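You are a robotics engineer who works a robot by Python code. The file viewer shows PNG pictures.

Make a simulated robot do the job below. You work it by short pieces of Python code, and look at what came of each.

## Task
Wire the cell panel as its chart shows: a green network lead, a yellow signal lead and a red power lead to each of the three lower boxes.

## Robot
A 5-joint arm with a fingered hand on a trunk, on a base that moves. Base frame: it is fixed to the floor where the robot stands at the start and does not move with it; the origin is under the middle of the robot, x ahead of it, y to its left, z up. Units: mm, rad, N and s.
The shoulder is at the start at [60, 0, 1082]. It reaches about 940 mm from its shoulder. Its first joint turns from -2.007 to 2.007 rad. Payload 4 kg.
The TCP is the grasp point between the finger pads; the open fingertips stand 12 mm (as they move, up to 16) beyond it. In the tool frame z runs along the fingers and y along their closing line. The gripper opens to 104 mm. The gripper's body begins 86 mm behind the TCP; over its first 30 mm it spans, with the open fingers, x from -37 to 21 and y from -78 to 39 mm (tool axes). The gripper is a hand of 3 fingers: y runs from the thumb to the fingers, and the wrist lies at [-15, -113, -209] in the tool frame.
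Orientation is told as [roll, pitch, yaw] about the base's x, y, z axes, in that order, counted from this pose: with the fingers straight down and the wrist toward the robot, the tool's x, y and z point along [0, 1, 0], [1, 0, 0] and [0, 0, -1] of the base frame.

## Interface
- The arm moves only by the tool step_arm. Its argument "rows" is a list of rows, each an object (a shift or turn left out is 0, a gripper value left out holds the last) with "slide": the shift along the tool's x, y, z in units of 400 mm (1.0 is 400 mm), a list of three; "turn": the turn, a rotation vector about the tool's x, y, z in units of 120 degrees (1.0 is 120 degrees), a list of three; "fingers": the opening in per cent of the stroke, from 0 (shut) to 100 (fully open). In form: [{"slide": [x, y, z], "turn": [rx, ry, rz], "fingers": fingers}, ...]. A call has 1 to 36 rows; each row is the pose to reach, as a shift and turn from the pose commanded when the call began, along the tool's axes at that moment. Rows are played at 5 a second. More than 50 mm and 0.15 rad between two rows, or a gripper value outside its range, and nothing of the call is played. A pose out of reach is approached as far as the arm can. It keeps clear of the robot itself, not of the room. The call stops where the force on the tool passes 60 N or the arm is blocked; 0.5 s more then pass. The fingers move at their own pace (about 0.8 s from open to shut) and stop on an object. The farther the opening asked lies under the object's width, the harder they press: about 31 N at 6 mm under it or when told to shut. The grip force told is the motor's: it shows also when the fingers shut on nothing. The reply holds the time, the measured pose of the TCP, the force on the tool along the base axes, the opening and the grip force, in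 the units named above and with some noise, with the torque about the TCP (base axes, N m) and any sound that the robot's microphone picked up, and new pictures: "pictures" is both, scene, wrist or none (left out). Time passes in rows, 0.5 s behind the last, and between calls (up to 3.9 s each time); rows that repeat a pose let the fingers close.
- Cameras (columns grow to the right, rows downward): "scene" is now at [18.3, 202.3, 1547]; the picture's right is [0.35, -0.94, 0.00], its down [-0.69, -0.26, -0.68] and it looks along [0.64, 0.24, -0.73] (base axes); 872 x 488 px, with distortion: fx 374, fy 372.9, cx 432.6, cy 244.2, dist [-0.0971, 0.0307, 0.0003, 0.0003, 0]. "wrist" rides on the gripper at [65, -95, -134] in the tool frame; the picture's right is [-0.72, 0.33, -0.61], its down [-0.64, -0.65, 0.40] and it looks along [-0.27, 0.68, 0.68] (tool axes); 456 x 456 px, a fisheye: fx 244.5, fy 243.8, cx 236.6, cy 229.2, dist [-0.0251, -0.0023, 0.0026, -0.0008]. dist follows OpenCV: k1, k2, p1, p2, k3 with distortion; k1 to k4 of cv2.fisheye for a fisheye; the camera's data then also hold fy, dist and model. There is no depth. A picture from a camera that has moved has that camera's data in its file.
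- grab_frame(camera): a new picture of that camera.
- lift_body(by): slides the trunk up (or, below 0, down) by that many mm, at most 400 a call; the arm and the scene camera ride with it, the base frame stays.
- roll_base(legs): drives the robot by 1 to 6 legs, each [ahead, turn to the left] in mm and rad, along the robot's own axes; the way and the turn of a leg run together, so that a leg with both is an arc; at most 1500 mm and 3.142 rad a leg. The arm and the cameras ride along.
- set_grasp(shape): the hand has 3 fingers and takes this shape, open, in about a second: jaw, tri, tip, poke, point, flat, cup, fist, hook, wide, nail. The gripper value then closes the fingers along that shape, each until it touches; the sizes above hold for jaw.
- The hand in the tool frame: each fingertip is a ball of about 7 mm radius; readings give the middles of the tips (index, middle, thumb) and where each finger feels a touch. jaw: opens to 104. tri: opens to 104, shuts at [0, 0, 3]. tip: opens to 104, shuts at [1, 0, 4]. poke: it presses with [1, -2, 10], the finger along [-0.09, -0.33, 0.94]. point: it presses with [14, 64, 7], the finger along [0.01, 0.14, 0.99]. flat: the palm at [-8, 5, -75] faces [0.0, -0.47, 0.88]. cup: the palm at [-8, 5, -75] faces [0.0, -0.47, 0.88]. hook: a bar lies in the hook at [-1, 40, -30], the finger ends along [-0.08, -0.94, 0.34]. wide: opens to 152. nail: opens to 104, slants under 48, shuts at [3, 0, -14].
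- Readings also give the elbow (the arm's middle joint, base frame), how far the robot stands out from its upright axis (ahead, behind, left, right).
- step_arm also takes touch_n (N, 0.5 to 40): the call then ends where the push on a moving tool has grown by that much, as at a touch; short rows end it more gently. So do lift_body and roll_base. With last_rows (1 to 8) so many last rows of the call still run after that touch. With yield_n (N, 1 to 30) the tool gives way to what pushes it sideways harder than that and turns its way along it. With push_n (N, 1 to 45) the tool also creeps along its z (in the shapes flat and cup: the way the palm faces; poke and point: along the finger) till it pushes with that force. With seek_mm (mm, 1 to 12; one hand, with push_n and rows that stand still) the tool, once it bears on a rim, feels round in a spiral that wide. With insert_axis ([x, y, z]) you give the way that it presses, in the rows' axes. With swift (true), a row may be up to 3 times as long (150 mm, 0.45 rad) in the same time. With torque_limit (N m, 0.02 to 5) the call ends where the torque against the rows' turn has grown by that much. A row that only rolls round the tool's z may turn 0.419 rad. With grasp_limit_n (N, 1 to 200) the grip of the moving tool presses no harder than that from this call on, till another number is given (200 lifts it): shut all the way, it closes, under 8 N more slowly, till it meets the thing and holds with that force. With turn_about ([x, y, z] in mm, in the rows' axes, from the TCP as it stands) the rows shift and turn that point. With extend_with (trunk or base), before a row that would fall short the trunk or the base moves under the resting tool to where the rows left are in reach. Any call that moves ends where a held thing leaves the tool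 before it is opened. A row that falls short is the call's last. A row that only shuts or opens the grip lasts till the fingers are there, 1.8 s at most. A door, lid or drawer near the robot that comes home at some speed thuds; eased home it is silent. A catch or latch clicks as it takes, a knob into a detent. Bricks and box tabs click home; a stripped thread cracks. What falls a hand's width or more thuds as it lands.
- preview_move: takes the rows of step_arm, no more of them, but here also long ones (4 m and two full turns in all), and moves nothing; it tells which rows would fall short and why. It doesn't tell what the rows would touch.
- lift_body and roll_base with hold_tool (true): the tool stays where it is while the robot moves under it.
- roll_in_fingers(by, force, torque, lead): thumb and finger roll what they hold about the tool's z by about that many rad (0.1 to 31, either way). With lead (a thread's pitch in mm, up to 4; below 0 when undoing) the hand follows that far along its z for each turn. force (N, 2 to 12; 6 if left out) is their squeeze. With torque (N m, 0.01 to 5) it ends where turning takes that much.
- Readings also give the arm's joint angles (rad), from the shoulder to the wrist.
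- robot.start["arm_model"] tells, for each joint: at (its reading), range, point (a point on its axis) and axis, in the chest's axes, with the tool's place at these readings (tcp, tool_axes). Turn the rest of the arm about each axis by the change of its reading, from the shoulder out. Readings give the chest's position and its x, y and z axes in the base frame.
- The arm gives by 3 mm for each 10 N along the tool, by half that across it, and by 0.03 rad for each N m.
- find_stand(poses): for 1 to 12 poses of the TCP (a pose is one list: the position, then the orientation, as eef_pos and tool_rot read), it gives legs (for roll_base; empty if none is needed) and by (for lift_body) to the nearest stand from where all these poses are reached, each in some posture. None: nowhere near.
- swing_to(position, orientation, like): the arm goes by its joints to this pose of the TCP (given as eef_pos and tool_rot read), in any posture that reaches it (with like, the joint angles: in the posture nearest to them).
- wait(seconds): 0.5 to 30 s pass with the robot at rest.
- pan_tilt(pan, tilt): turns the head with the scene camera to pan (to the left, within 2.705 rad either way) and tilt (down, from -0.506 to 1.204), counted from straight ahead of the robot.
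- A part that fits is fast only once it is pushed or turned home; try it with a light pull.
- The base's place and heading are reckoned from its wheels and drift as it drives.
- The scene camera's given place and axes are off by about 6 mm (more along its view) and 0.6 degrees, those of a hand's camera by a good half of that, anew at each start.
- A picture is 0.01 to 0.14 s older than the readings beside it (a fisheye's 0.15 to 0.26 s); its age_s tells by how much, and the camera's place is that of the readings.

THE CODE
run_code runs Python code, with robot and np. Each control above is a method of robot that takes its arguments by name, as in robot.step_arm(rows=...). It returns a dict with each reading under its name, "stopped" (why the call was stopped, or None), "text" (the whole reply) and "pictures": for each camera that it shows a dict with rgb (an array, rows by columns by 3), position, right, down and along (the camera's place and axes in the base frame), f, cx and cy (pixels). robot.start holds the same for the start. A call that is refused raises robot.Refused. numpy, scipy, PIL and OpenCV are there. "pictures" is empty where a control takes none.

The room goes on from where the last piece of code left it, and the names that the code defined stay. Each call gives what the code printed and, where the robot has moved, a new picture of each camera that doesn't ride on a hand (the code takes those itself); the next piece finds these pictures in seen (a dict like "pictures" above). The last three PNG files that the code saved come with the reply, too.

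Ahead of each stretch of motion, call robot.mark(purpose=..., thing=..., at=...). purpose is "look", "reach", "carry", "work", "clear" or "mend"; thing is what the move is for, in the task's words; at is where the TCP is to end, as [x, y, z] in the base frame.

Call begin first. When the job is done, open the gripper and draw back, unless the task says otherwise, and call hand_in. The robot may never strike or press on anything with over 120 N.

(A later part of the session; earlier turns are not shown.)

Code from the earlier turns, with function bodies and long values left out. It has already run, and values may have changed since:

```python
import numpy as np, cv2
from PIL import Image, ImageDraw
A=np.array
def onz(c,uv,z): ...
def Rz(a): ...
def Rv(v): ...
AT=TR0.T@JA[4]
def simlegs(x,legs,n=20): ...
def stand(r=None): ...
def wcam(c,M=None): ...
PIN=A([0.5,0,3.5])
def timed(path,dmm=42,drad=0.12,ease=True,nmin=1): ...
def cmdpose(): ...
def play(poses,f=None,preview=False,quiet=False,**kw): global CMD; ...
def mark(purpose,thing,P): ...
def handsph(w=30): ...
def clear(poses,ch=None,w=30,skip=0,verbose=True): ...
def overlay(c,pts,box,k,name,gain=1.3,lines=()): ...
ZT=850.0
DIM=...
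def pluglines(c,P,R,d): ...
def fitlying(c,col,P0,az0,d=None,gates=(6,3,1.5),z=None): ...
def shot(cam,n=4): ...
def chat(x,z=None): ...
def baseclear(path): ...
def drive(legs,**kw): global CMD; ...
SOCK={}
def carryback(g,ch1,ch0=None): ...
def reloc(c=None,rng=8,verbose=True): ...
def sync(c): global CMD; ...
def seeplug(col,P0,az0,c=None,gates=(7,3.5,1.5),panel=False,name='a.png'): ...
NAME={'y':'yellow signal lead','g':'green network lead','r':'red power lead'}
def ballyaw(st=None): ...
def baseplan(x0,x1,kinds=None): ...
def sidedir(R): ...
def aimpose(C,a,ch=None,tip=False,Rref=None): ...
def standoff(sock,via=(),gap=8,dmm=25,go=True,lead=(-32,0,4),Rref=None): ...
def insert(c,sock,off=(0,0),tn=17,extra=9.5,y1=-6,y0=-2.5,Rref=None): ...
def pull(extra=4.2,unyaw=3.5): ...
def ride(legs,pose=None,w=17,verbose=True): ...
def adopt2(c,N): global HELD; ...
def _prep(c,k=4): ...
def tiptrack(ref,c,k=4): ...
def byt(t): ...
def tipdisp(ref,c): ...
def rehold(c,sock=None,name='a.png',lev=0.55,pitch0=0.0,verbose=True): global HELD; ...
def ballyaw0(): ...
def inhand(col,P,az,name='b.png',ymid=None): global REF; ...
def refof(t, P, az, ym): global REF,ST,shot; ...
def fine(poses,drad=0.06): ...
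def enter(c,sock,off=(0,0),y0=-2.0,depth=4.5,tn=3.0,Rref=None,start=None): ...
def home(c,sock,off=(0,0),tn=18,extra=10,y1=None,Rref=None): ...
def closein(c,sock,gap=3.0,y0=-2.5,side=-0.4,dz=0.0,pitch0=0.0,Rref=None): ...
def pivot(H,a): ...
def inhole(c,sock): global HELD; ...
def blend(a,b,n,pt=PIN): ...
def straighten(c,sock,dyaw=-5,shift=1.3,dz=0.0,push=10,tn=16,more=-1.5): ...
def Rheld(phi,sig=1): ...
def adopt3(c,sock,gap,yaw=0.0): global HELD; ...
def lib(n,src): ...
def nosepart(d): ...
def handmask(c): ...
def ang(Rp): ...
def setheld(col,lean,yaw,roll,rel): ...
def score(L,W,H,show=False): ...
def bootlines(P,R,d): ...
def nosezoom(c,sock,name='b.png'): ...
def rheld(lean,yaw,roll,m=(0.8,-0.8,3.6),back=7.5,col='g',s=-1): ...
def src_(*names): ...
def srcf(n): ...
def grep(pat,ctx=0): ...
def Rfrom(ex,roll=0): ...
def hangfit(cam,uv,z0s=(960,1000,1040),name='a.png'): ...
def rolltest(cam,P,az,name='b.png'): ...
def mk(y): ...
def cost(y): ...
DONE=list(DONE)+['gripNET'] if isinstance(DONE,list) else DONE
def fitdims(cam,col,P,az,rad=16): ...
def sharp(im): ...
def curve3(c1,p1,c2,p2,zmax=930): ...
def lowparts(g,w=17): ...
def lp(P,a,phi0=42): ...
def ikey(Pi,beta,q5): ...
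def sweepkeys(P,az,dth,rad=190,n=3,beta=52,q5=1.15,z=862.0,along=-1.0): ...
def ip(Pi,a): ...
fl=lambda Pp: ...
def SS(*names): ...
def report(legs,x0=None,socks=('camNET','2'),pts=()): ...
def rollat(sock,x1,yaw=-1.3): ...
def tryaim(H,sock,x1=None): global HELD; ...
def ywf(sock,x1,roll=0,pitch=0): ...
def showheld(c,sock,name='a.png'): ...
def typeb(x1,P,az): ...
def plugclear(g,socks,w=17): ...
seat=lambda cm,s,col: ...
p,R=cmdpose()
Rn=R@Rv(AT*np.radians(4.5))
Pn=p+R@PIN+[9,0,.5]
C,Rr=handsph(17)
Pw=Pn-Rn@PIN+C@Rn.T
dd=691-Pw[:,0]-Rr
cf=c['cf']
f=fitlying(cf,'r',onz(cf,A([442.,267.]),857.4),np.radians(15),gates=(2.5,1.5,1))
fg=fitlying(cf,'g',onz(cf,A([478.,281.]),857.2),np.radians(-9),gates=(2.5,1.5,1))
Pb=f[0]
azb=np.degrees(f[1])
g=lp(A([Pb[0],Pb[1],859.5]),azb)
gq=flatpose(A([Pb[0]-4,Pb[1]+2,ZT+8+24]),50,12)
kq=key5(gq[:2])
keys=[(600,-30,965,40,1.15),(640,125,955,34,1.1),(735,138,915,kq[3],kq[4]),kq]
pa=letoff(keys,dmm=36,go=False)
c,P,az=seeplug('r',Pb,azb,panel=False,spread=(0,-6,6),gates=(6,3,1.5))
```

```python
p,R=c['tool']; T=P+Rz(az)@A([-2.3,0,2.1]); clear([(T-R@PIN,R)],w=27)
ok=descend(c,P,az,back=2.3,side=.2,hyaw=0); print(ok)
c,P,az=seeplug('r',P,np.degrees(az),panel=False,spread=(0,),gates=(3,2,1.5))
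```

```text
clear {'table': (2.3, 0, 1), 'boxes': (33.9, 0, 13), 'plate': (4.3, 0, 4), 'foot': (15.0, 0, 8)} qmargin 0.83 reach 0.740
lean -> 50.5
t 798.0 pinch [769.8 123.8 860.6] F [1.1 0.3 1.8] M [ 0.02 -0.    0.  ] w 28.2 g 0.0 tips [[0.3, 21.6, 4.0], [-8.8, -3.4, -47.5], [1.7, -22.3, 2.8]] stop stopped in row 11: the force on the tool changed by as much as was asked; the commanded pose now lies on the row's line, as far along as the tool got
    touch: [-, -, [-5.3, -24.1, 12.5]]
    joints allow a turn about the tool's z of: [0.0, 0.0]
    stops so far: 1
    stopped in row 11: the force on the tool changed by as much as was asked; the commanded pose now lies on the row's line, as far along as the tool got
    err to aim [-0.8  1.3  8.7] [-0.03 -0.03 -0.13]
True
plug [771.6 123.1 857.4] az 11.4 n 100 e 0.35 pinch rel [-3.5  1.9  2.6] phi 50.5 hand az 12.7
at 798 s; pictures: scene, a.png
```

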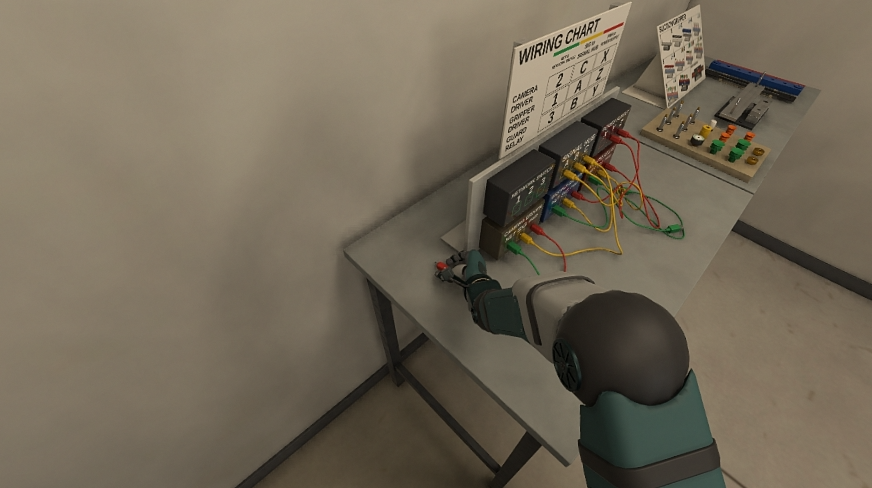

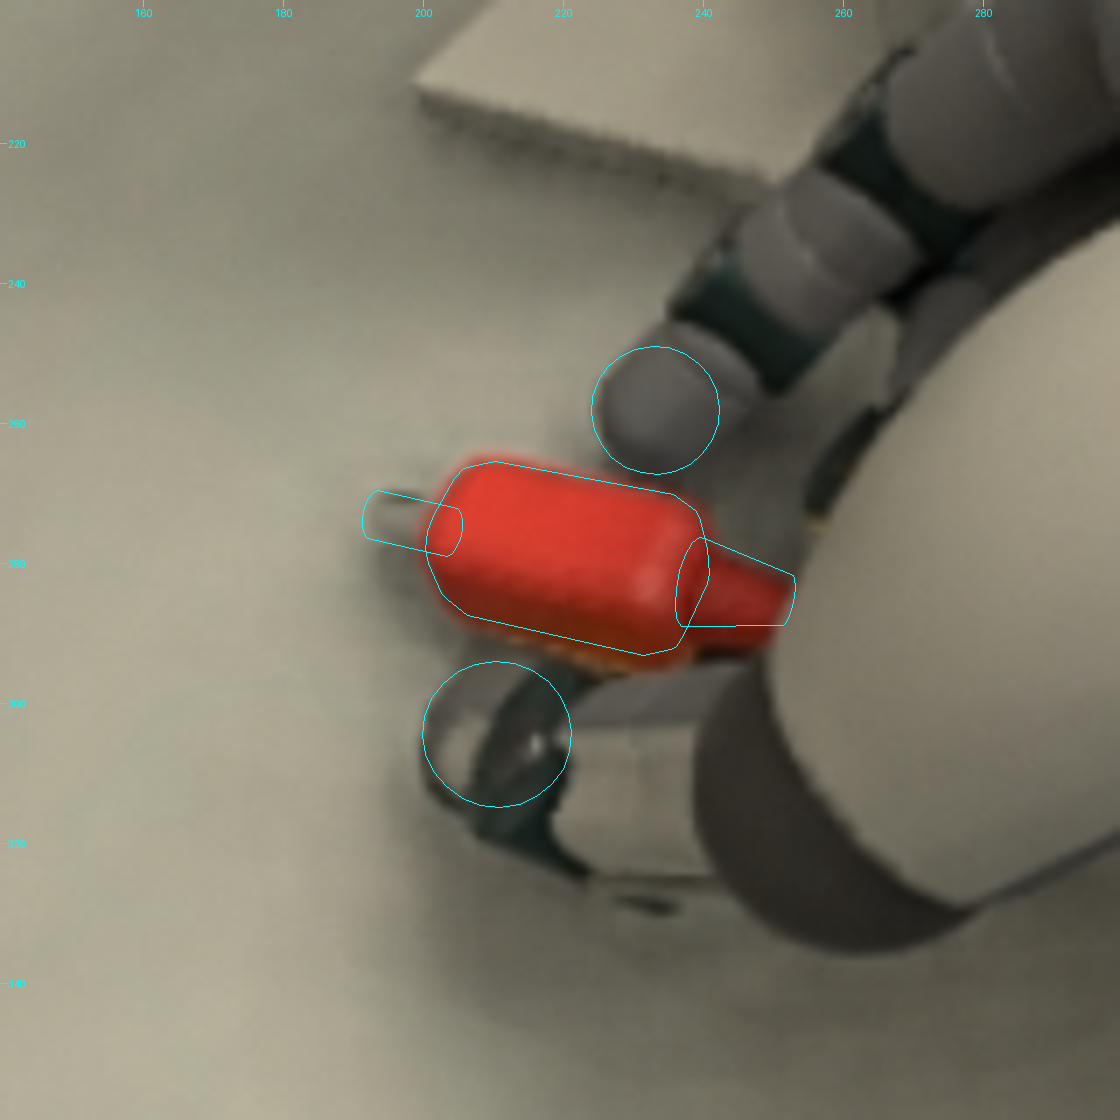

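```python
lib(76,'''
def wshot(panel=True):
    if panel: return reloc(verbose=False)
    c=shot('wrist'); c['fix']=wcam(c); c['tool']=cpose(c); return c
def pinch2(c,P,az,col,back=2.6,side=0.2,up=0.2,dyaw=0.0,panel=True):
    """centre the open tips on the plug, close softly, then squeeze; fit it lying in the hand"""
    global HELD
    sync(c); p,R=cmdpose(); P0=p+R@PIN; T=P+Rz(az)@A([-back,side,0]); T[2]=P0[2]+up; Ri=Rz(np.radians(dyaw))@R; g=fit5(T,Ri,Ri[:,1])[:2]
    play([g,g,g],f=[27,0,0],grasp_limit_n=3.5); play([g],f=0,grasp_limit_n=200)
    c=wshot(panel); p,R=c['tool']; dz=0 if panel else (p+R@PIN)[2]-859.7; Pw=p+R@PIN+Rz(az)@A([back,-side,0]); Pw[2]=ZT+DIM[col]['H']/2+dz
    if col=='g':
        (Pw,Rp),x,K,e,sd=edgefit(c['fix'],Pw,Rz(az+.05),DIM['g'],E6[[0,1,5]],iters=(3,2,1.2,1),mask=handmask(c)); showbox(c['fix'],Pw,Rp,K)
        HELD=dict(col=col,P=R.T@(Pw-p),R=R.T@Rp,by=0); print(heldinfo(),len(K),round(e,2))
    else:
        HELD=dict(col=col,P=R.T@(Pw-p),R=R.T@Rz(az),by=0); cs=shot('scene',n=8); c['cf']=wcam(cs); refit2(c,c['cf'],sy=6,sp=2,starts=(0,),ws=5)
    return c
''')
c=pinch2(c,P,az,'r',back=2.8,side=.9,panel=False)
```

```text
t 799.4 pinch [770.6 122.6 859.8] F [ 0.1 -0.7  2.9] M [-0.   -0.02 -0.03] w 8.4 g 3.4 tips [[1.5, 11.3, 4.9], [-9.0, -4.4, -50.5], [2.1, -15.6, 2.8]] stop None
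    mean force: [-0.23, 0.22, 2.41]
    touch: [[0.3, 6.8, 6.0], -, [-0.1, -11.0, 5.3]]
    joints allow a turn about the tool's z of: [0.0, 0.0]
    stops so far: 1
    err to aim [ 2.  -0.9 -0.4] [ 0.07 -0.16 -0.09]
t 800.7 pinch [770.4 123.1 859.7] F [-0.1 -0.4  1.2] M [-0.02 -0.01 -0.03] w 6.8 g 13.6 tips [[1.5, 11.3, 4.9], [-9.6, -2.7, -59.9], [1.2, -14.2, 2.5]] stop None
    mean force: [-0.25, -0.18, 1.94]
    touch: [[1.1, 6.5, 4.7], -, [0.1, -10.8, 4.5]]
    joints allow a turn about the tool's z of: [0.0, 0.0]
    stops so far: 1
    err to aim [ 1.8 -0.3 -0.5] [ 0.07 -0.16 -0.03]
n 85/85 37/51 [ 0.19 -0.  ]
lean 51.2 yaw -0.1 roll -2.6 pinch rel [-0.3 -1.7 -0. ]
at 801 s; pictures: scene, a.png
```

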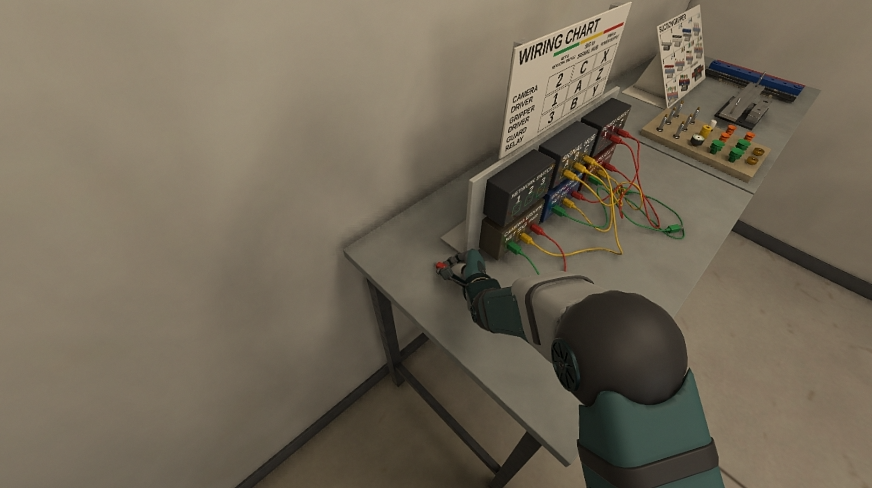

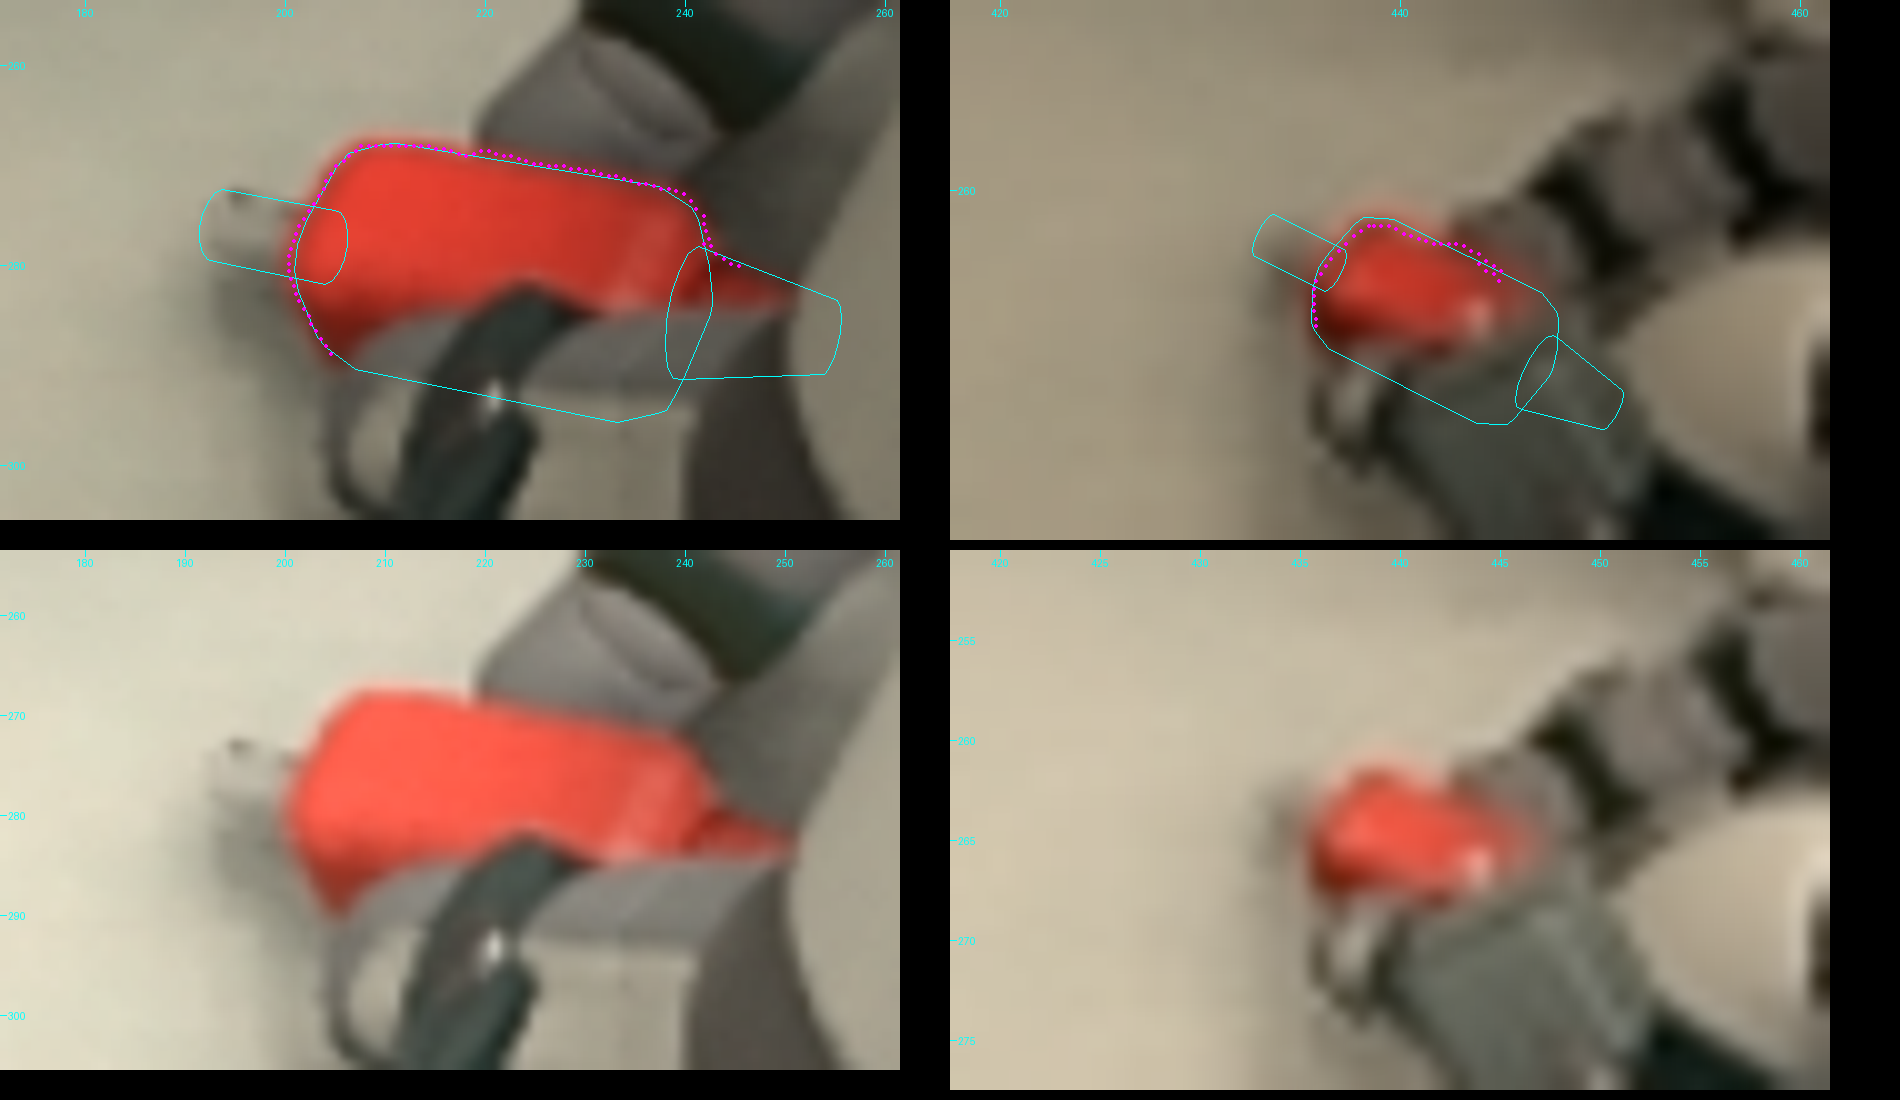

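```python
g=cmdpose(); r=play([g],f=0,grasp_limit_n=4); r=play([g],f=0,grasp_limit_n=200)
c=wshot(False); refit2(c,wcam(shot('scene',n=8)),sy=6,sp=2,starts=(0,),ws=5)
```

```text
t 801.4 pinch [770.5 123.  859.8] F [-0.2  0.2  0.7] M [-0.   -0.04 -0.05] w 6.7 g 3.7 tips [[1.5, 11.3, 4.9], [-9.6, -2.7, -59.9], [0.9, -15.1, 3.1]] stop None
    mean force: [0.01, -0.11, 1.0]
    touch: [[0.3, 7.0, 5.3], -, [-0.6, -9.8, 4.0]]
    joints allow a turn about the tool's z of: [0.0, 0.0]
    stops so far: 1
    err to aim [ 1.8 -0.5 -0.4] [ 0.02 -0.18 -0.09]
t 802.0 pinch [770.6 123.3 859.6] F [-0.5  0.  -0.1] M [ 0.   -0.01  0.02] w 7.6 g 14.2 tips [[2.5, 11.3, 5.6], [-8.6, -2.8, -57.0], [0.3, -14.2, 3.0]] stop None
    mean force: [-0.15, -0.19, 0.92]
    touch: [[1.9, 6.2, 4.8], -, [1.5, -10.4, 4.2]]
    joints allow a turn about the tool's z of: [0.0, 0.0]
    stops so far: 1
    err to aim [ 1.9 -0.2 -0.6] [-0.05 -0.13  0.03]
n 90/98 45/64 [ 0.11 -0.  ]
lean 51.8 yaw 3.8 roll -0.6 pinch rel [-1.1 -1.8 -1.7]
at 802 s; pictures: scene, a.png
```

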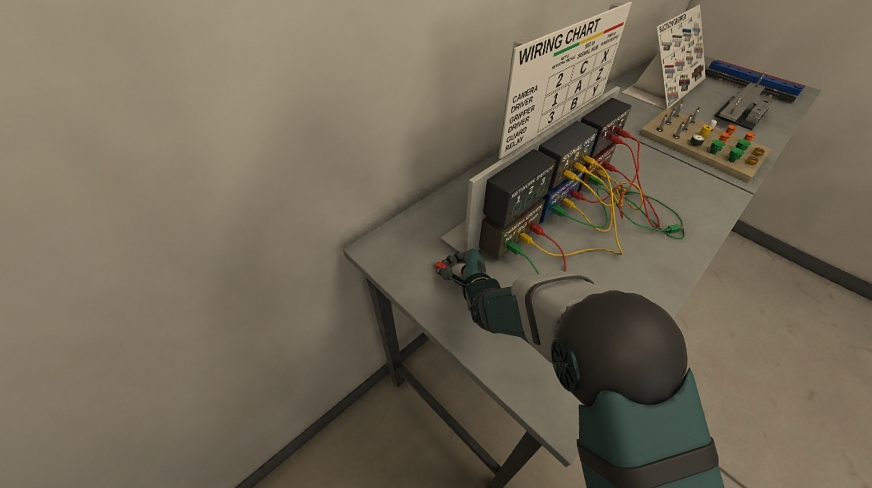

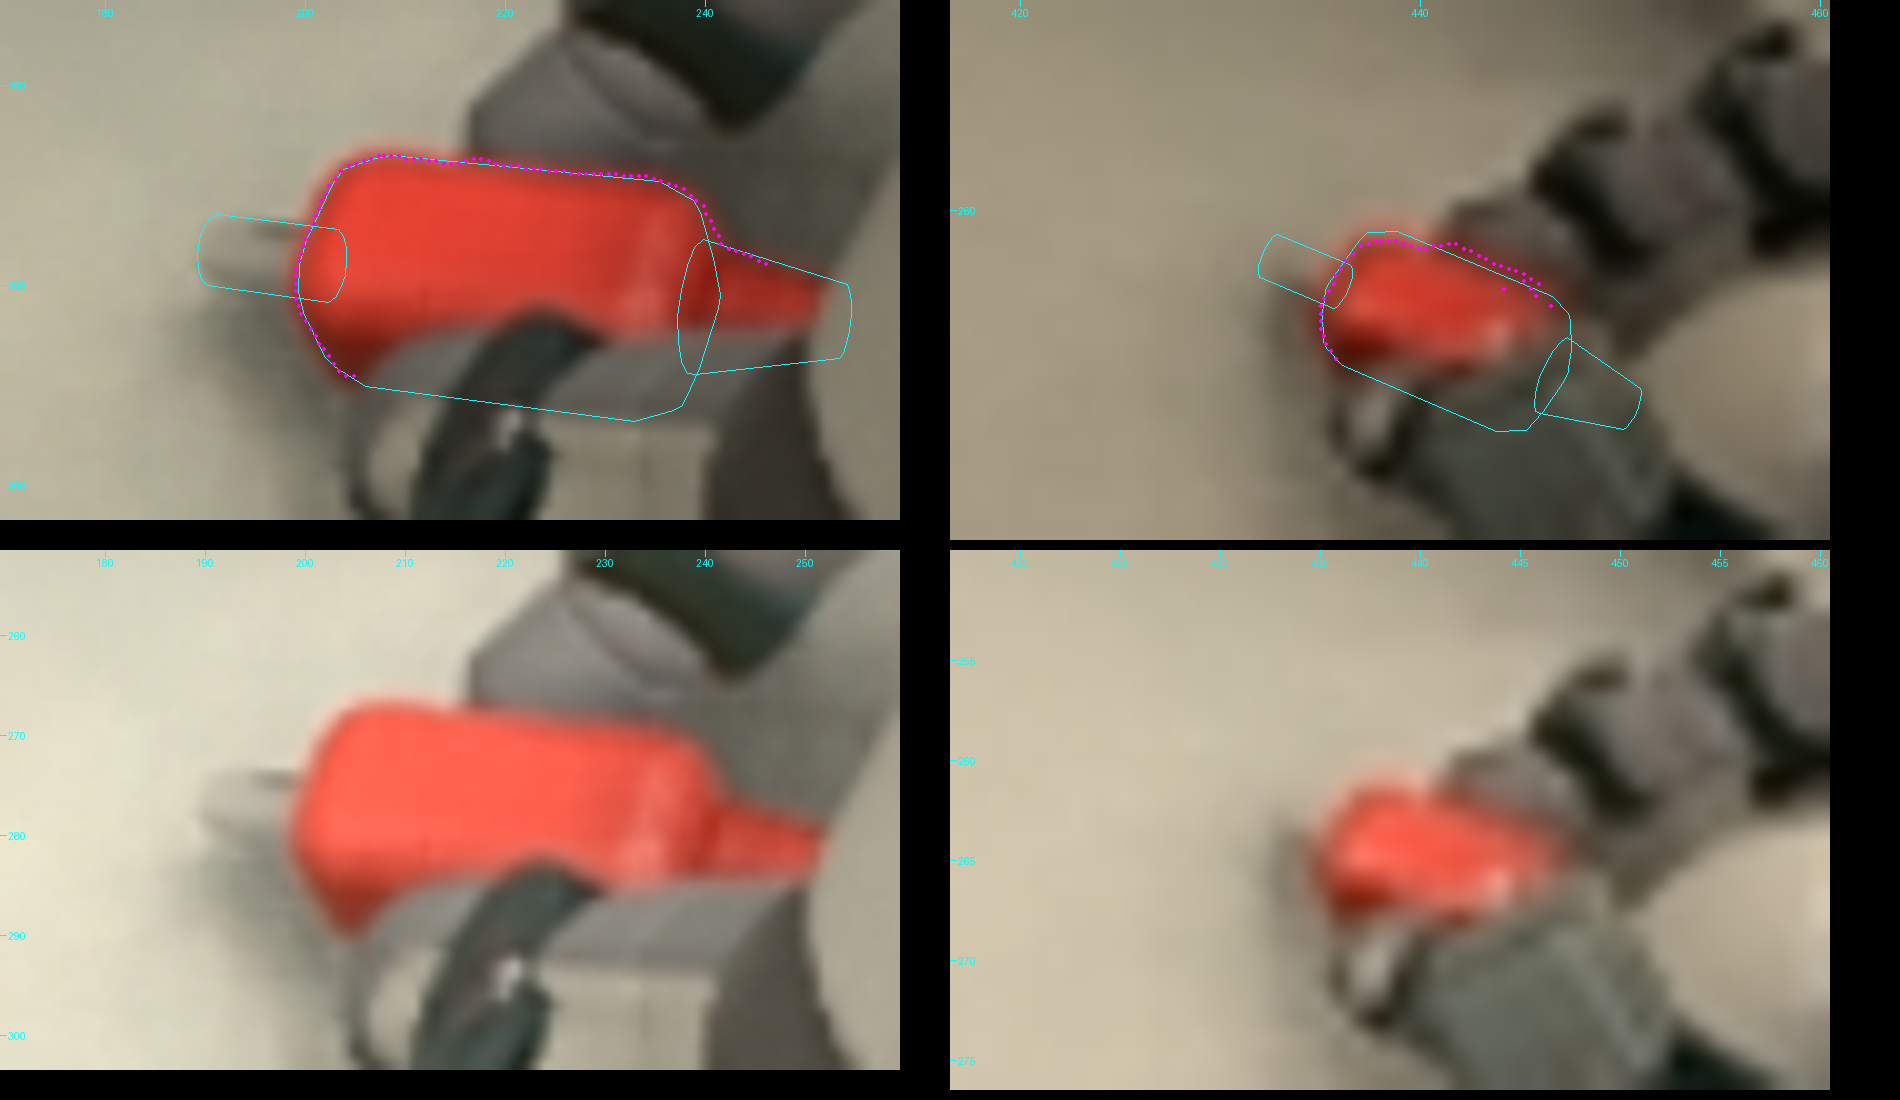

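```python
lib(77,'''
def lpr(P,a,roll,phi0=44):
    """pinch along azimuth a with the thumb's side raised by roll degrees"""
    Rg=Rv(dirn(a,0)*np.radians(roll))@Rgrasp(np.radians(a),np.radians(phi0),1); return fit5(A(P,float),Rg,Rg[:,1],span=.6)[:2]
''')
p,R=c['tool']; sync(c); P0=p+R@PIN
for a in (12.7,12,11.3,10.5): g=lpr(P0,a,5); print(a,round(leanof(g[1],1),1),(g[1]@A([0,-22,3])-g[1]@A([0,21,4])).round(1))
g=lpr(P0+[0,0,.3],11.8,5); g0=cmdpose(); clear([g],w=27); mark('mend',NAME['r'],P0)
r=play([g0,g],f=27); r=play([(g[0]-[0,0,z],g[1]) for z in (1.2,2.4,3.6,4.8)],touch_n=2.5)
c=wshot(False); p,R=c['tool']; c,P,az=seeplug('r',P,np.degrees(az)+2,c=c,spread=(0,-4),gates=(3,2,1.2))
```

```text
12.7 44.9 [-10.1  41.6   4.5]
12 46.4 [-9.6 41.7  4.4]
11.3 48.1 [-9.1 41.8  4.4]
10.5 50.2 [-8.6 41.9  4.4]
clear {'table': (1.8, 0, 0), 'boxes': (31.1, 0, 13), 'plate': (3.2, 0, 4), 'foot': (15.7, 0, 8)} qmargin 0.83 reach 0.755
t 803.8 pinch [771.9 122.7 860.1] F [ 1.  -1.2  3.7] M [-0.08 -0.05  0.  ] w 31.8 g 10.7 tips [[1.1, 20.8, 3.5], [-9.0, -4.1, -45.9], [0.3, -24.9, 2.8]] stop None
    touch: [[-3.7, 21.8, 12.5], -, -]
    joints allow a turn about the tool's z of: [0.0, 0.0]
    stops so far: 1
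    err to aim [-0.4 -0.8 -0.5] [ 0.01 -0.13 -0.1 ]
t 804.8 pinch [770.9 124.7 861.7] F [0.3 0.9 4.5] M [-0.1  -0.06 -0.01] w 28.5 g 0.1 tips [[-0.2, 22.6, 3.5], [-8.7, -3.4, -47.6], [-0.4, -21.6, 2.7]] stop stopped in row 3: the force on the tool changed by as much as was asked; the commanded pose now lies on the row's line, as far along as the tool got
    touch: [[-5.0, 24.2, 11.2], -, -]
    joints allow a turn about the tool's z of: [0.0, 0.0]
    stops so far: 1
    stopped in row 3: the force on the tool changed by as much as was asked; the commanded pose now lies on the row's line, as far along as the tool got
    err to aim [-1.3  1.1  5.9] [ 0.06 -0.36 -0.06]
plug [772.6 126.1 857.4] az 15.4 n 94 e 0.21 pinch rel [-1.8 -0.6  2.9] phi 47.3 hand az 11.7
at 805 s; pictures: scene, a.png
```

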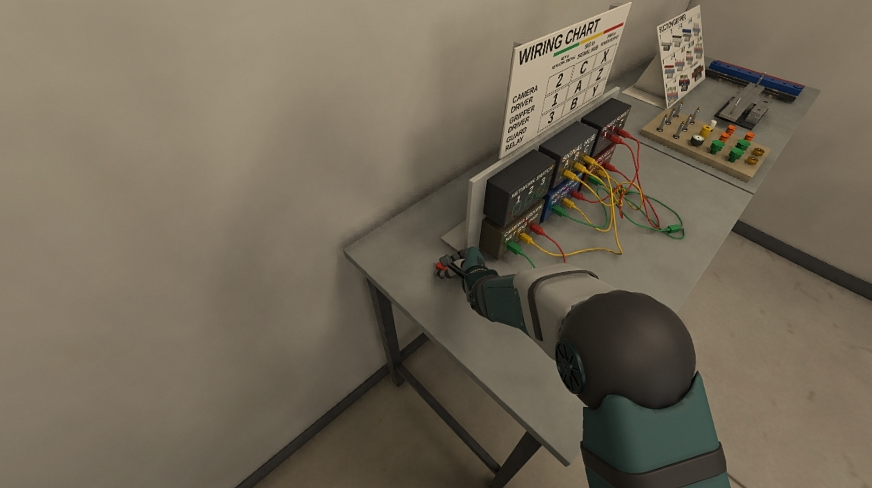

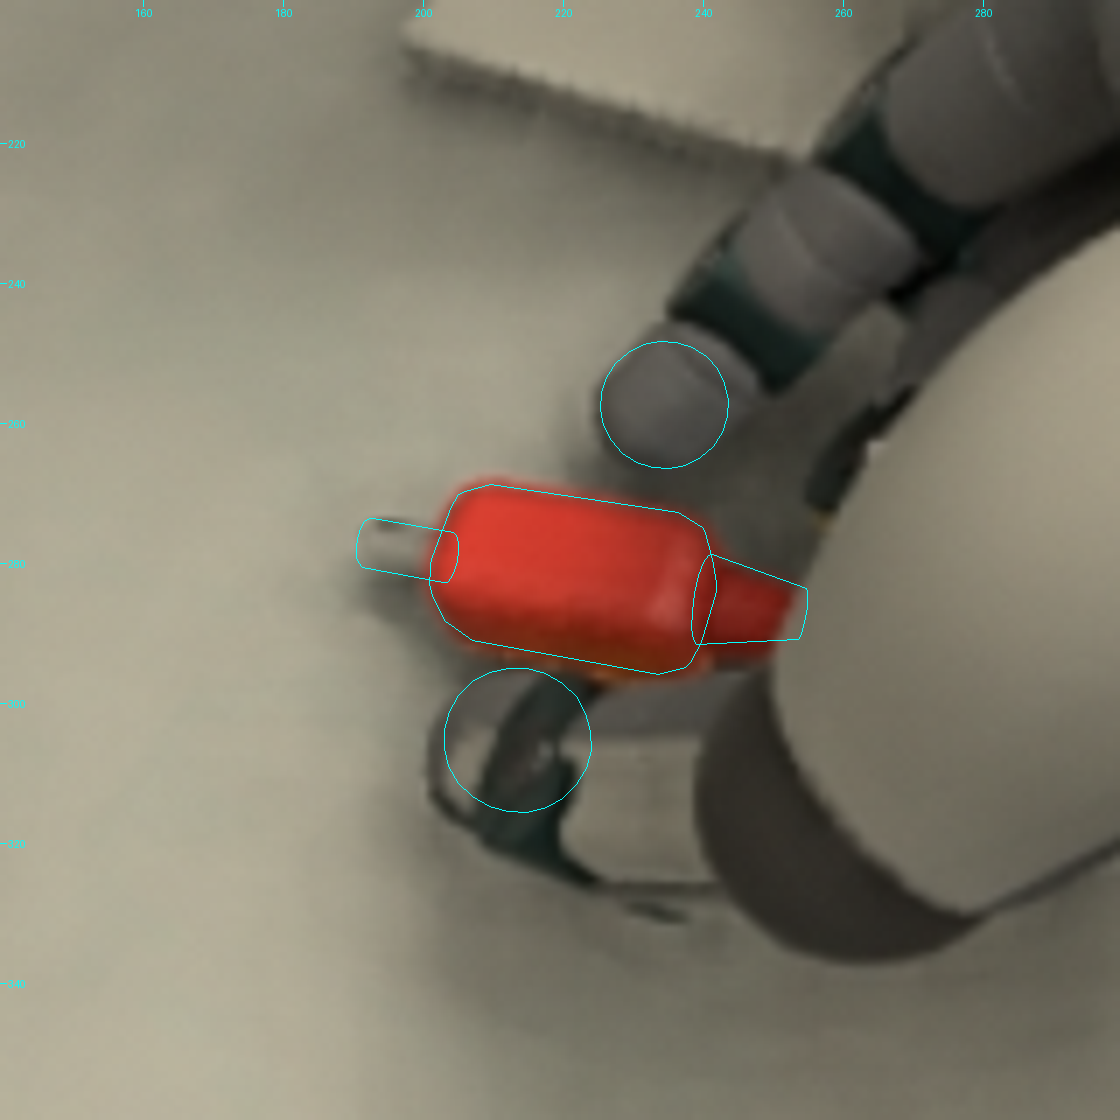

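```python
sync(c); T=P+Rz(az)@A([-2.6,-.2,3.3]); g=lp(T,np.degrees(az)-.3); print(leanof(g[1],1)); clear([g],w=27)
pa=timed(path5([key5(g)]),dmm=10,drad=.08); r=play(pa+[(g[0]-[0,0,z],g[1]) for z in (1.0,2.0,3.0,4.0)],touch_n=5.5 if False else None) if False else None
r=play(pa); r=play([(g[0]-[0,0,z],g[1]) for z in (1.0,2.0,3.0,4.0)],touch_n=1.8)
c=wshot(False); c,P,az=seeplug('r',P,np.degrees(az),c=c,spread=(0,-4),gates=(3,2,1.2))
```

```text
45.219171078280404
clear {'table': (3.7, 0, 0), 'boxes': (34.6, 0, 13), 'plate': (6.9, 0, 4), 'foot': (18.7, 0, 8)} qmargin 0.83 reach 0.747
t 805.7 pinch [771.7 124.9 861. ] F [0.6 0.4 2.5] M [-0.09 -0.04  0.01] w 27.2 g 0.0 tips [[0.4, 23.9, 5.0], [-8.6, -3.6, -46.5], [-0.4, -21.6, 2.7]] stop None
    touch: [[-6.2, 25.7, 12.2], -, -]
    joints allow a turn about the tool's z of: [0.0, 0.0]
    stops so far: 1
    err to aim [ 1.6 -0.4  0.3] [ 0.3  -0.02 -0.16]
t 806.6 pinch [770.1 123.9 860.5] F [0.3 0.  1.5] M [-0.01  0.01 -0.02] w 27.2 g 0.0 tips [[0.1, 21.4, 4.4], [-8.6, -3.6, -46.5], [-0.4, -21.6, 2.7]] stop stopped in row 2: the force on the tool changed by as much as was asked; the commanded pose now lies on the row's line, as far along as the tool got
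    touch: [[-5.3, 21.7, 11.7], -, [-5.3, -23.9, 12.1]]
    joints allow a turn about the tool's z of: [0.0, 0.0]
    stops so far: 1
    stopped in row 2: the force on the tool changed by as much as was asked; the commanded pose now lies on the row's line, as far along as the tool got
    err to aim [ 0.  -1.4  3.8] [ 0.44  0.13 -0.21]
plug [772.5 126.5 857.4] az 14.6 n 99 e 0.26 pinch rel [-2.4 -1.2  1.2] phi 45.2 hand az 15.0
at 807 s; pictures: scene, a.png
```

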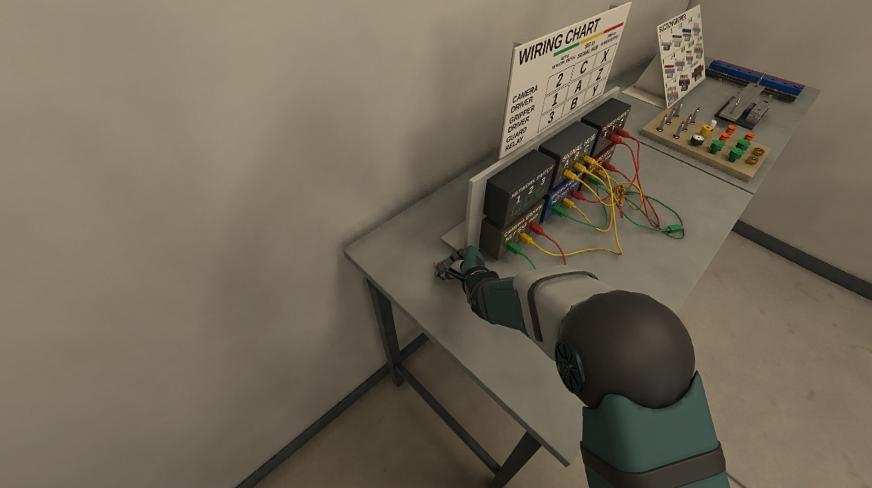

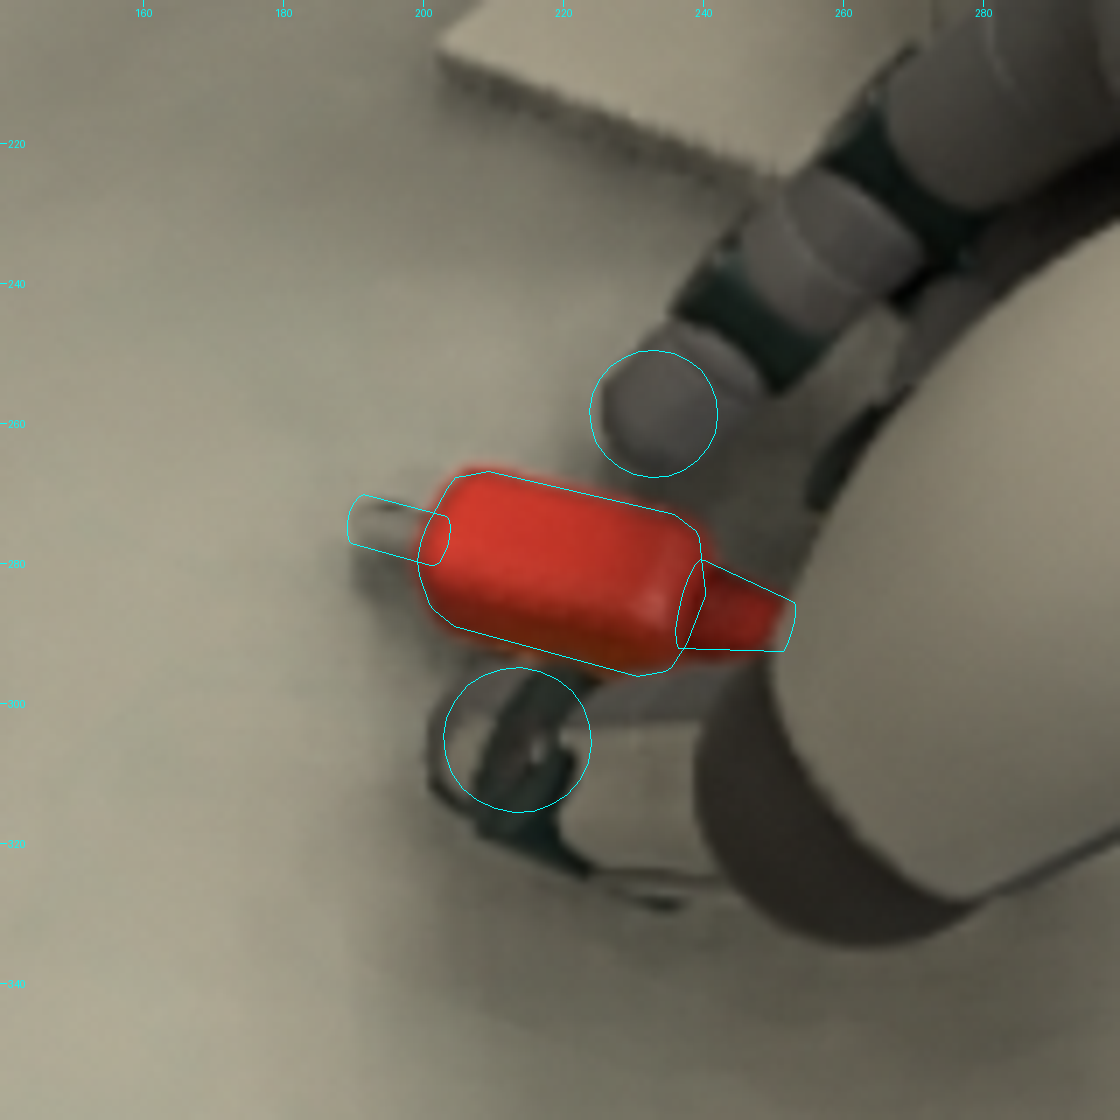

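```python
mark('reach',NAME['r'],P); c=pinch2(c,P,az,'r',back=2.4,side=-.9,up=.6,panel=False)
```

```text
t 808.3 pinch [769.9 124.6 861.4] F [ 0.9 -0.1 -0.3] M [0.01 0.01 0.01] w 10.7 g 3.6 tips [[1.0, 13.0, 4.1], [-7.9, -3.7, -53.2], [0.2, -15.4, 2.8]] stop None
    mean force: [-0.26, -0.09, 0.21]
    touch: [[0.5, 6.5, 4.0], -, [-0.3, -8.7, 2.8]]
    joints allow a turn about the tool's z of: [0.0, 0.0]
    stops so far: 1
    err to aim [-0.5 -0.4  2.2] [ 0.04 -0.18 -0.1 ]
t 809.0 pinch [769.9 124.6 861.4] F [-0.3 -0.1 -0.7] M [-0.   -0.02 -0.05] w 10.8 g 31.2 tips [[1.1, 11.1, 3.8], [-7.8, -2.7, -55.9], [0.4, -13.0, 2.7]] stop None
    mean force: [-0.27, 0.01, 0.11]
    touch: [[0.7, 7.4, 4.7], -, [-0.4, -7.8, 3.3]]
    joints allow a turn about the tool's z of: [0.0, 0.0]
    stops so far: 1
    err to aim [-0.5 -0.4  2.2] [ 0.04 -0.18 -0.1 ]
n 91/92 0/0 [0.12 0.  ]
lean 45.6 yaw 2.0 roll -2.0 pinch rel [-2.3  0.   2.3]
at 809 s; pictures: scene, a.png
```

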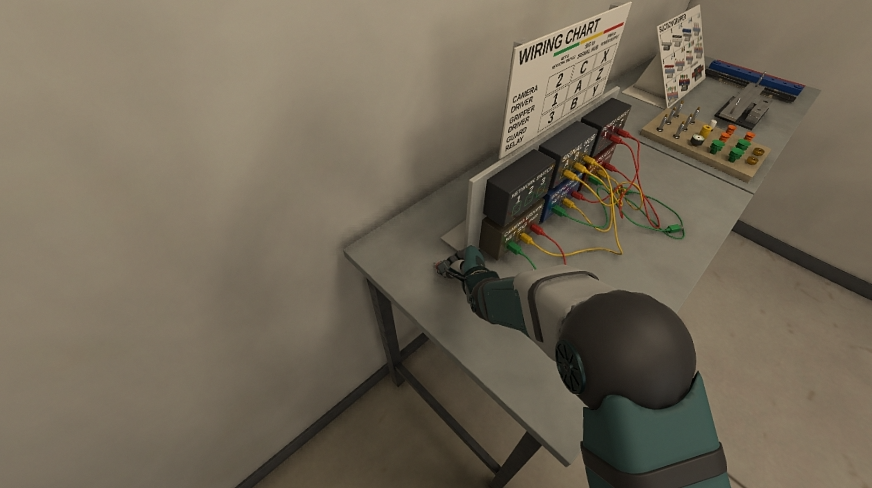

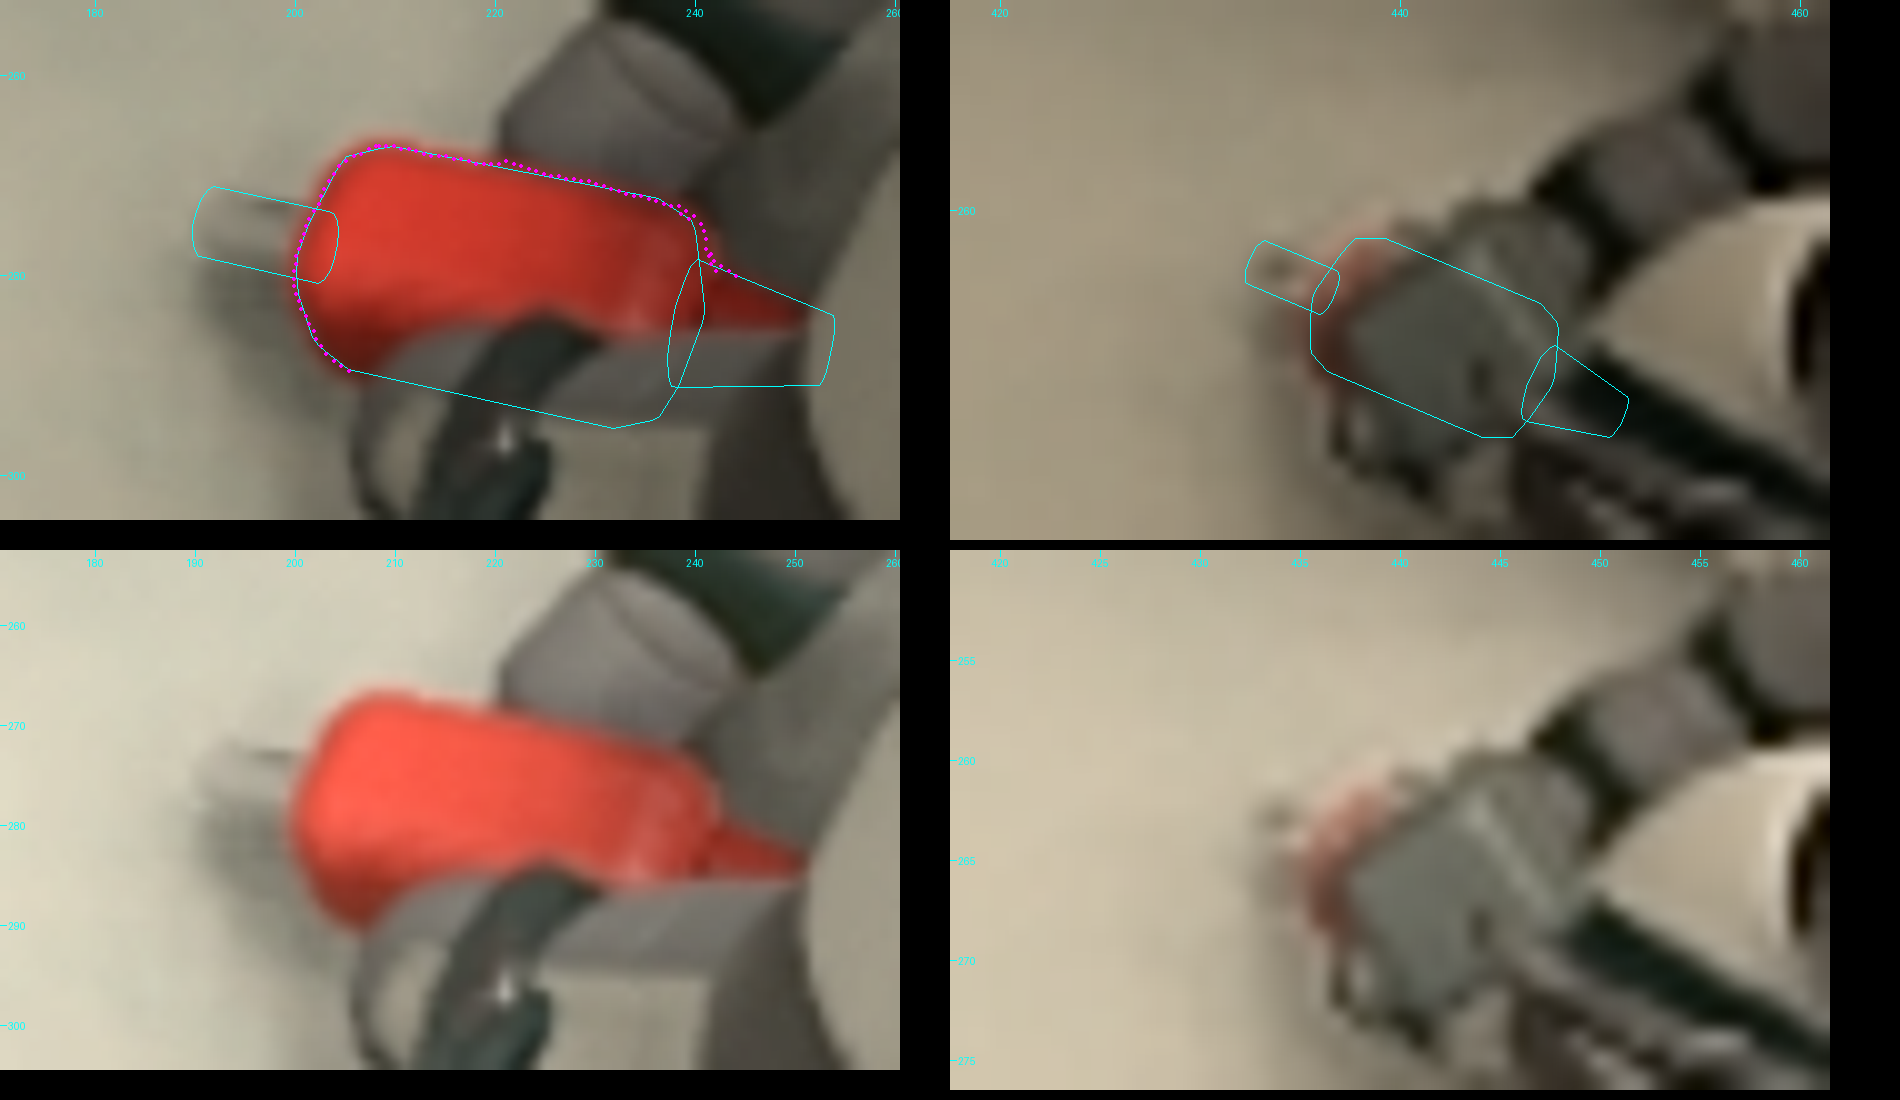

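```python
k0=key5(); x0=stand(); print(x0,k0.round(2))
keys=[(758,132,890,k0[3],k0[4]),(715,135,980,k0[3]+2,k0[4]),(672,118,1050,k0[3]+3,k0[4])]
pa=timed(path5(keys),dmm=30); clear(pa,w=17)
for legs in ([[0,-.44],[140,0],[190,.5]],[[40,-.5],[110,0],[190,.55]],[[60,-.55],[290,.55]],[[70,-.6],[290,.62]]):
    x1=report(legs,socks=('X',)); e,_,_=ride(legs,pose=pa[-1]); ch0=chat(x0); tp=A([carryback(pa[-1],ch0,chat(x))[0] for x in simlegs(x0,legs,10)]); print('   max dist',np.linalg.norm(tp-[646,-99,894],axis=1).max().round(),'min u',tp[:,0].min().round())
    ch=chat(x1); g=aimpose(SOCK['X']+[9,0,0],-1,ch=ch,tip=True); b,qm,rm=clear([g[:2]],ch=ch,w=17,verbose=False); print('   roll %.0f reach %.2f qm %.2f'%(np.degrees(g[2]),rm,qm),{k:v[0] for k,v in b.items() if v[0]<40},plugclear(g,['Y','C']),plugclear(g,['Y'],27))
```

```text
[152.749 520.901  -1.681] [770.4  125.   859.22  34.7    1.04]
clear {'table': (10.5, 0, 0), 'boxes': (36.4, 0, 13), 'plate': (13.7, 0, 4), 'foot': (24.4, 0, 8)} qmargin 0.63 reach 0.740
[[0.0, -0.44], [140.0, 0.0], [190.0, 0.5]] [ 24. 222.] -93 shoulder [ 21. 162.] {'legL': 18, 'barL': 38, 'edge': 283} lean [58.2] az@44 []
ride {'boxes': 49.0, 'plate': 72.5} tool ends [ 564. -150. 1052.] stand [ 24. 222.] -92.9 {'legL': 18, 'barL': 39, 'edge': 283}
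   max dist 325.0 min u 375.0
   roll 15 reach 0.97 qm 0.69 {'boxes': 4.7} {'Y': (0.0, 8), 'C': (58.5, 3)} {'Y': (0.0, 8)}
[[40.0, -0.5], [110.0, 0.0], [190.0, 0.55]] [ 14. 217.] -93 shoulder [ 10. 157.] {'legL': 15, 'barL': 35, 'edge': 281} lean [60.8] az@44 []
ride {'boxes': 47.1, 'plate': 72.5} tool ends [ 550. -161. 1052.] stand [ 14. 217.] -93.5 {'legL': 15, 'barL': 35, 'edge': 281}
   max dist 365.0 min u 336.0
   roll 16 reach 0.98 qm 0.62 {'boxes': 4.7} {'Y': (-0.3, 8), 'C': (58.9, 3)} {'Y': (-0.3, 8)}
[[60.0, -0.55], [290.0, 0.55]] [ 23. 201.] -96 shoulder [ 16. 141.] {'legL': 11, 'barL': 32, 'edge': 276} lean [62.9] az@44 []
ride {'boxes': 46.8, 'plate': 72.5} tool ends [ 539. -203. 1052.] stand [ 23. 201.] -96.3 {'legL': 11, 'barL': 32, 'edge': 276}
   max dist 331.0 min u 360.0
   roll 17 reach 0.96 qm 0.76 {'boxes': 4.7} {'Y': (-0.5, 8), 'C': (59.3, 3)} {'Y': (-0.5, 8)}
[[70.0, -0.6], [290.0, 0.62]] [ 14. 195.] -95 shoulder [  8. 135.] {'legL': 13, 'barL': 33, 'edge': 279} lean [None] az@44 []
ride {'boxes': 47.4, 'plate': 72.5} tool ends [ 538. -198. 1052.] stand [ 14. 195.] -95.2 {'legL': 13, 'barL': 33, 'edge': 279}
   max dist 365.0 min u 324.0
   roll 18 reach 0.96 qm 0.73 {'boxes': 4.7} {'Y': (-0.7, 8), 'C': (59.7, 3)} {'Y': (-0.9, 2)}
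at 809 s; pictures: none, as the robot has not moved
```

```python
keys=[(758,132,890,k0[3],k0[4]),(715,130,980,k0[3]+2,k0[4]),(660,95,1055,k0[3]+3,k0[4])]
pa=timed(path5(keys),dmm=30); b,qm,rm=clear(pa,w=17)
legs=[[0,-.46],[145,0],[180,.66]]; x1=report(legs,socks=('X',)); e,_,wm=ride(legs,pose=pa[-1]); ch=chat(x1); g=aimpose(SOCK['X']+[9,0,0],-1,ch=ch,tip=True); print('roll %.0f'%np.degrees(g[2]),clear([g[:2]],ch=ch,w=17)[2],plugclear(g,['Y']))
ch0=chat(x0); tp=A([carryback(pa[-1],ch0,chat(x))[0] for x in simlegs(x0,legs,10)]); md=np.linalg.norm(tp-[646,-99,894],axis=1).max(); print(md)
assert baseclear(simlegs(x0,legs))['legL']>=15 and wm>30 and md<370
mark('carry',NAME['r'],SOCK['X']+[-24,0,2]); r=play(pa,f=0); r=drive(legs); c=reloc(rng=25); print(stand())
Image.fromarray(np.clip(c['rgb'],0,255).astype('uint8')).resize((912,912),Image.LANCZOS).save('b.png')
```

```text
clear {'table': (11.0, 0, 0), 'boxes': (36.7, 0, 13), 'plate': (14.1, 0, 4), 'foot': (25.1, 0, 8)} qmargin 0.63 reach 0.740
[[0.0, -0.46], [145.0, 0.0], [180.0, 0.66]] [ 32. 227.] -85 shoulder [ 38. 167.] {'legL': 20, 'barL': 41, 'edge': 286} lean [54.9] az@44 []
ride {'boxes': 44.2, 'plate': 77.0} tool ends [ 611.  -90. 1057.] stand [ 32. 227.] -84.9 {'legL': 20, 'barL': 41, 'edge': 286}
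clear {'boxes': (4.7, 0, 1)} qmargin 0.81 reach 0.950
roll 14 0.9500348938772709 {'Y': (0.5, 8)}
365.61148381949874
t 811.5 pinch [ 659.3   96.  1056.1] F [ 0.2 -0.4 -0.4] M [-0.03 -0.03  0.01] w 8.9 g 31.1 tips [[1.1, 11.1, 3.8], [-8.3, -2.1, -57.9], [0.3, -12.3, 2.3]] stop None
    touch: [[0.9, 8.1, 3.6], -, [0.0, -7.7, 1.8]]
    joints allow a turn about the tool's z of: [0.0, 0.0]
    stops so far: 1
    err to aim [-0.7  1.   1.1] [-0.25 -0.13  0.09]
t 816.0 pinch [ 618.4  -82.4 1054.9] F [-0.9  0.3  0.1] M [-0.01  0.01  0.03] w 9.3 g 30.4 tips [[1.1, 11.1, 3.8], [-7.8, -1.5, -59.0], [1.1, -12.0, 2.4]] stop None
    touch: [[0.8, 8.3, 3.9], -, [1.9, -8.3, 3.6]]
    stops so far: 1
stand [ 34.016 230.982  -1.478] wanted [ 32.304 227.208  -1.481]
panel n 121 med px 0.05 shift [-0.4 -3.5 -2. ] rot [-0.    0.05  0.39] sd [0.53 0.45 0.48]
[ 31.8   223.972  -1.472]
at 816 s; pictures: scene, b.png
```

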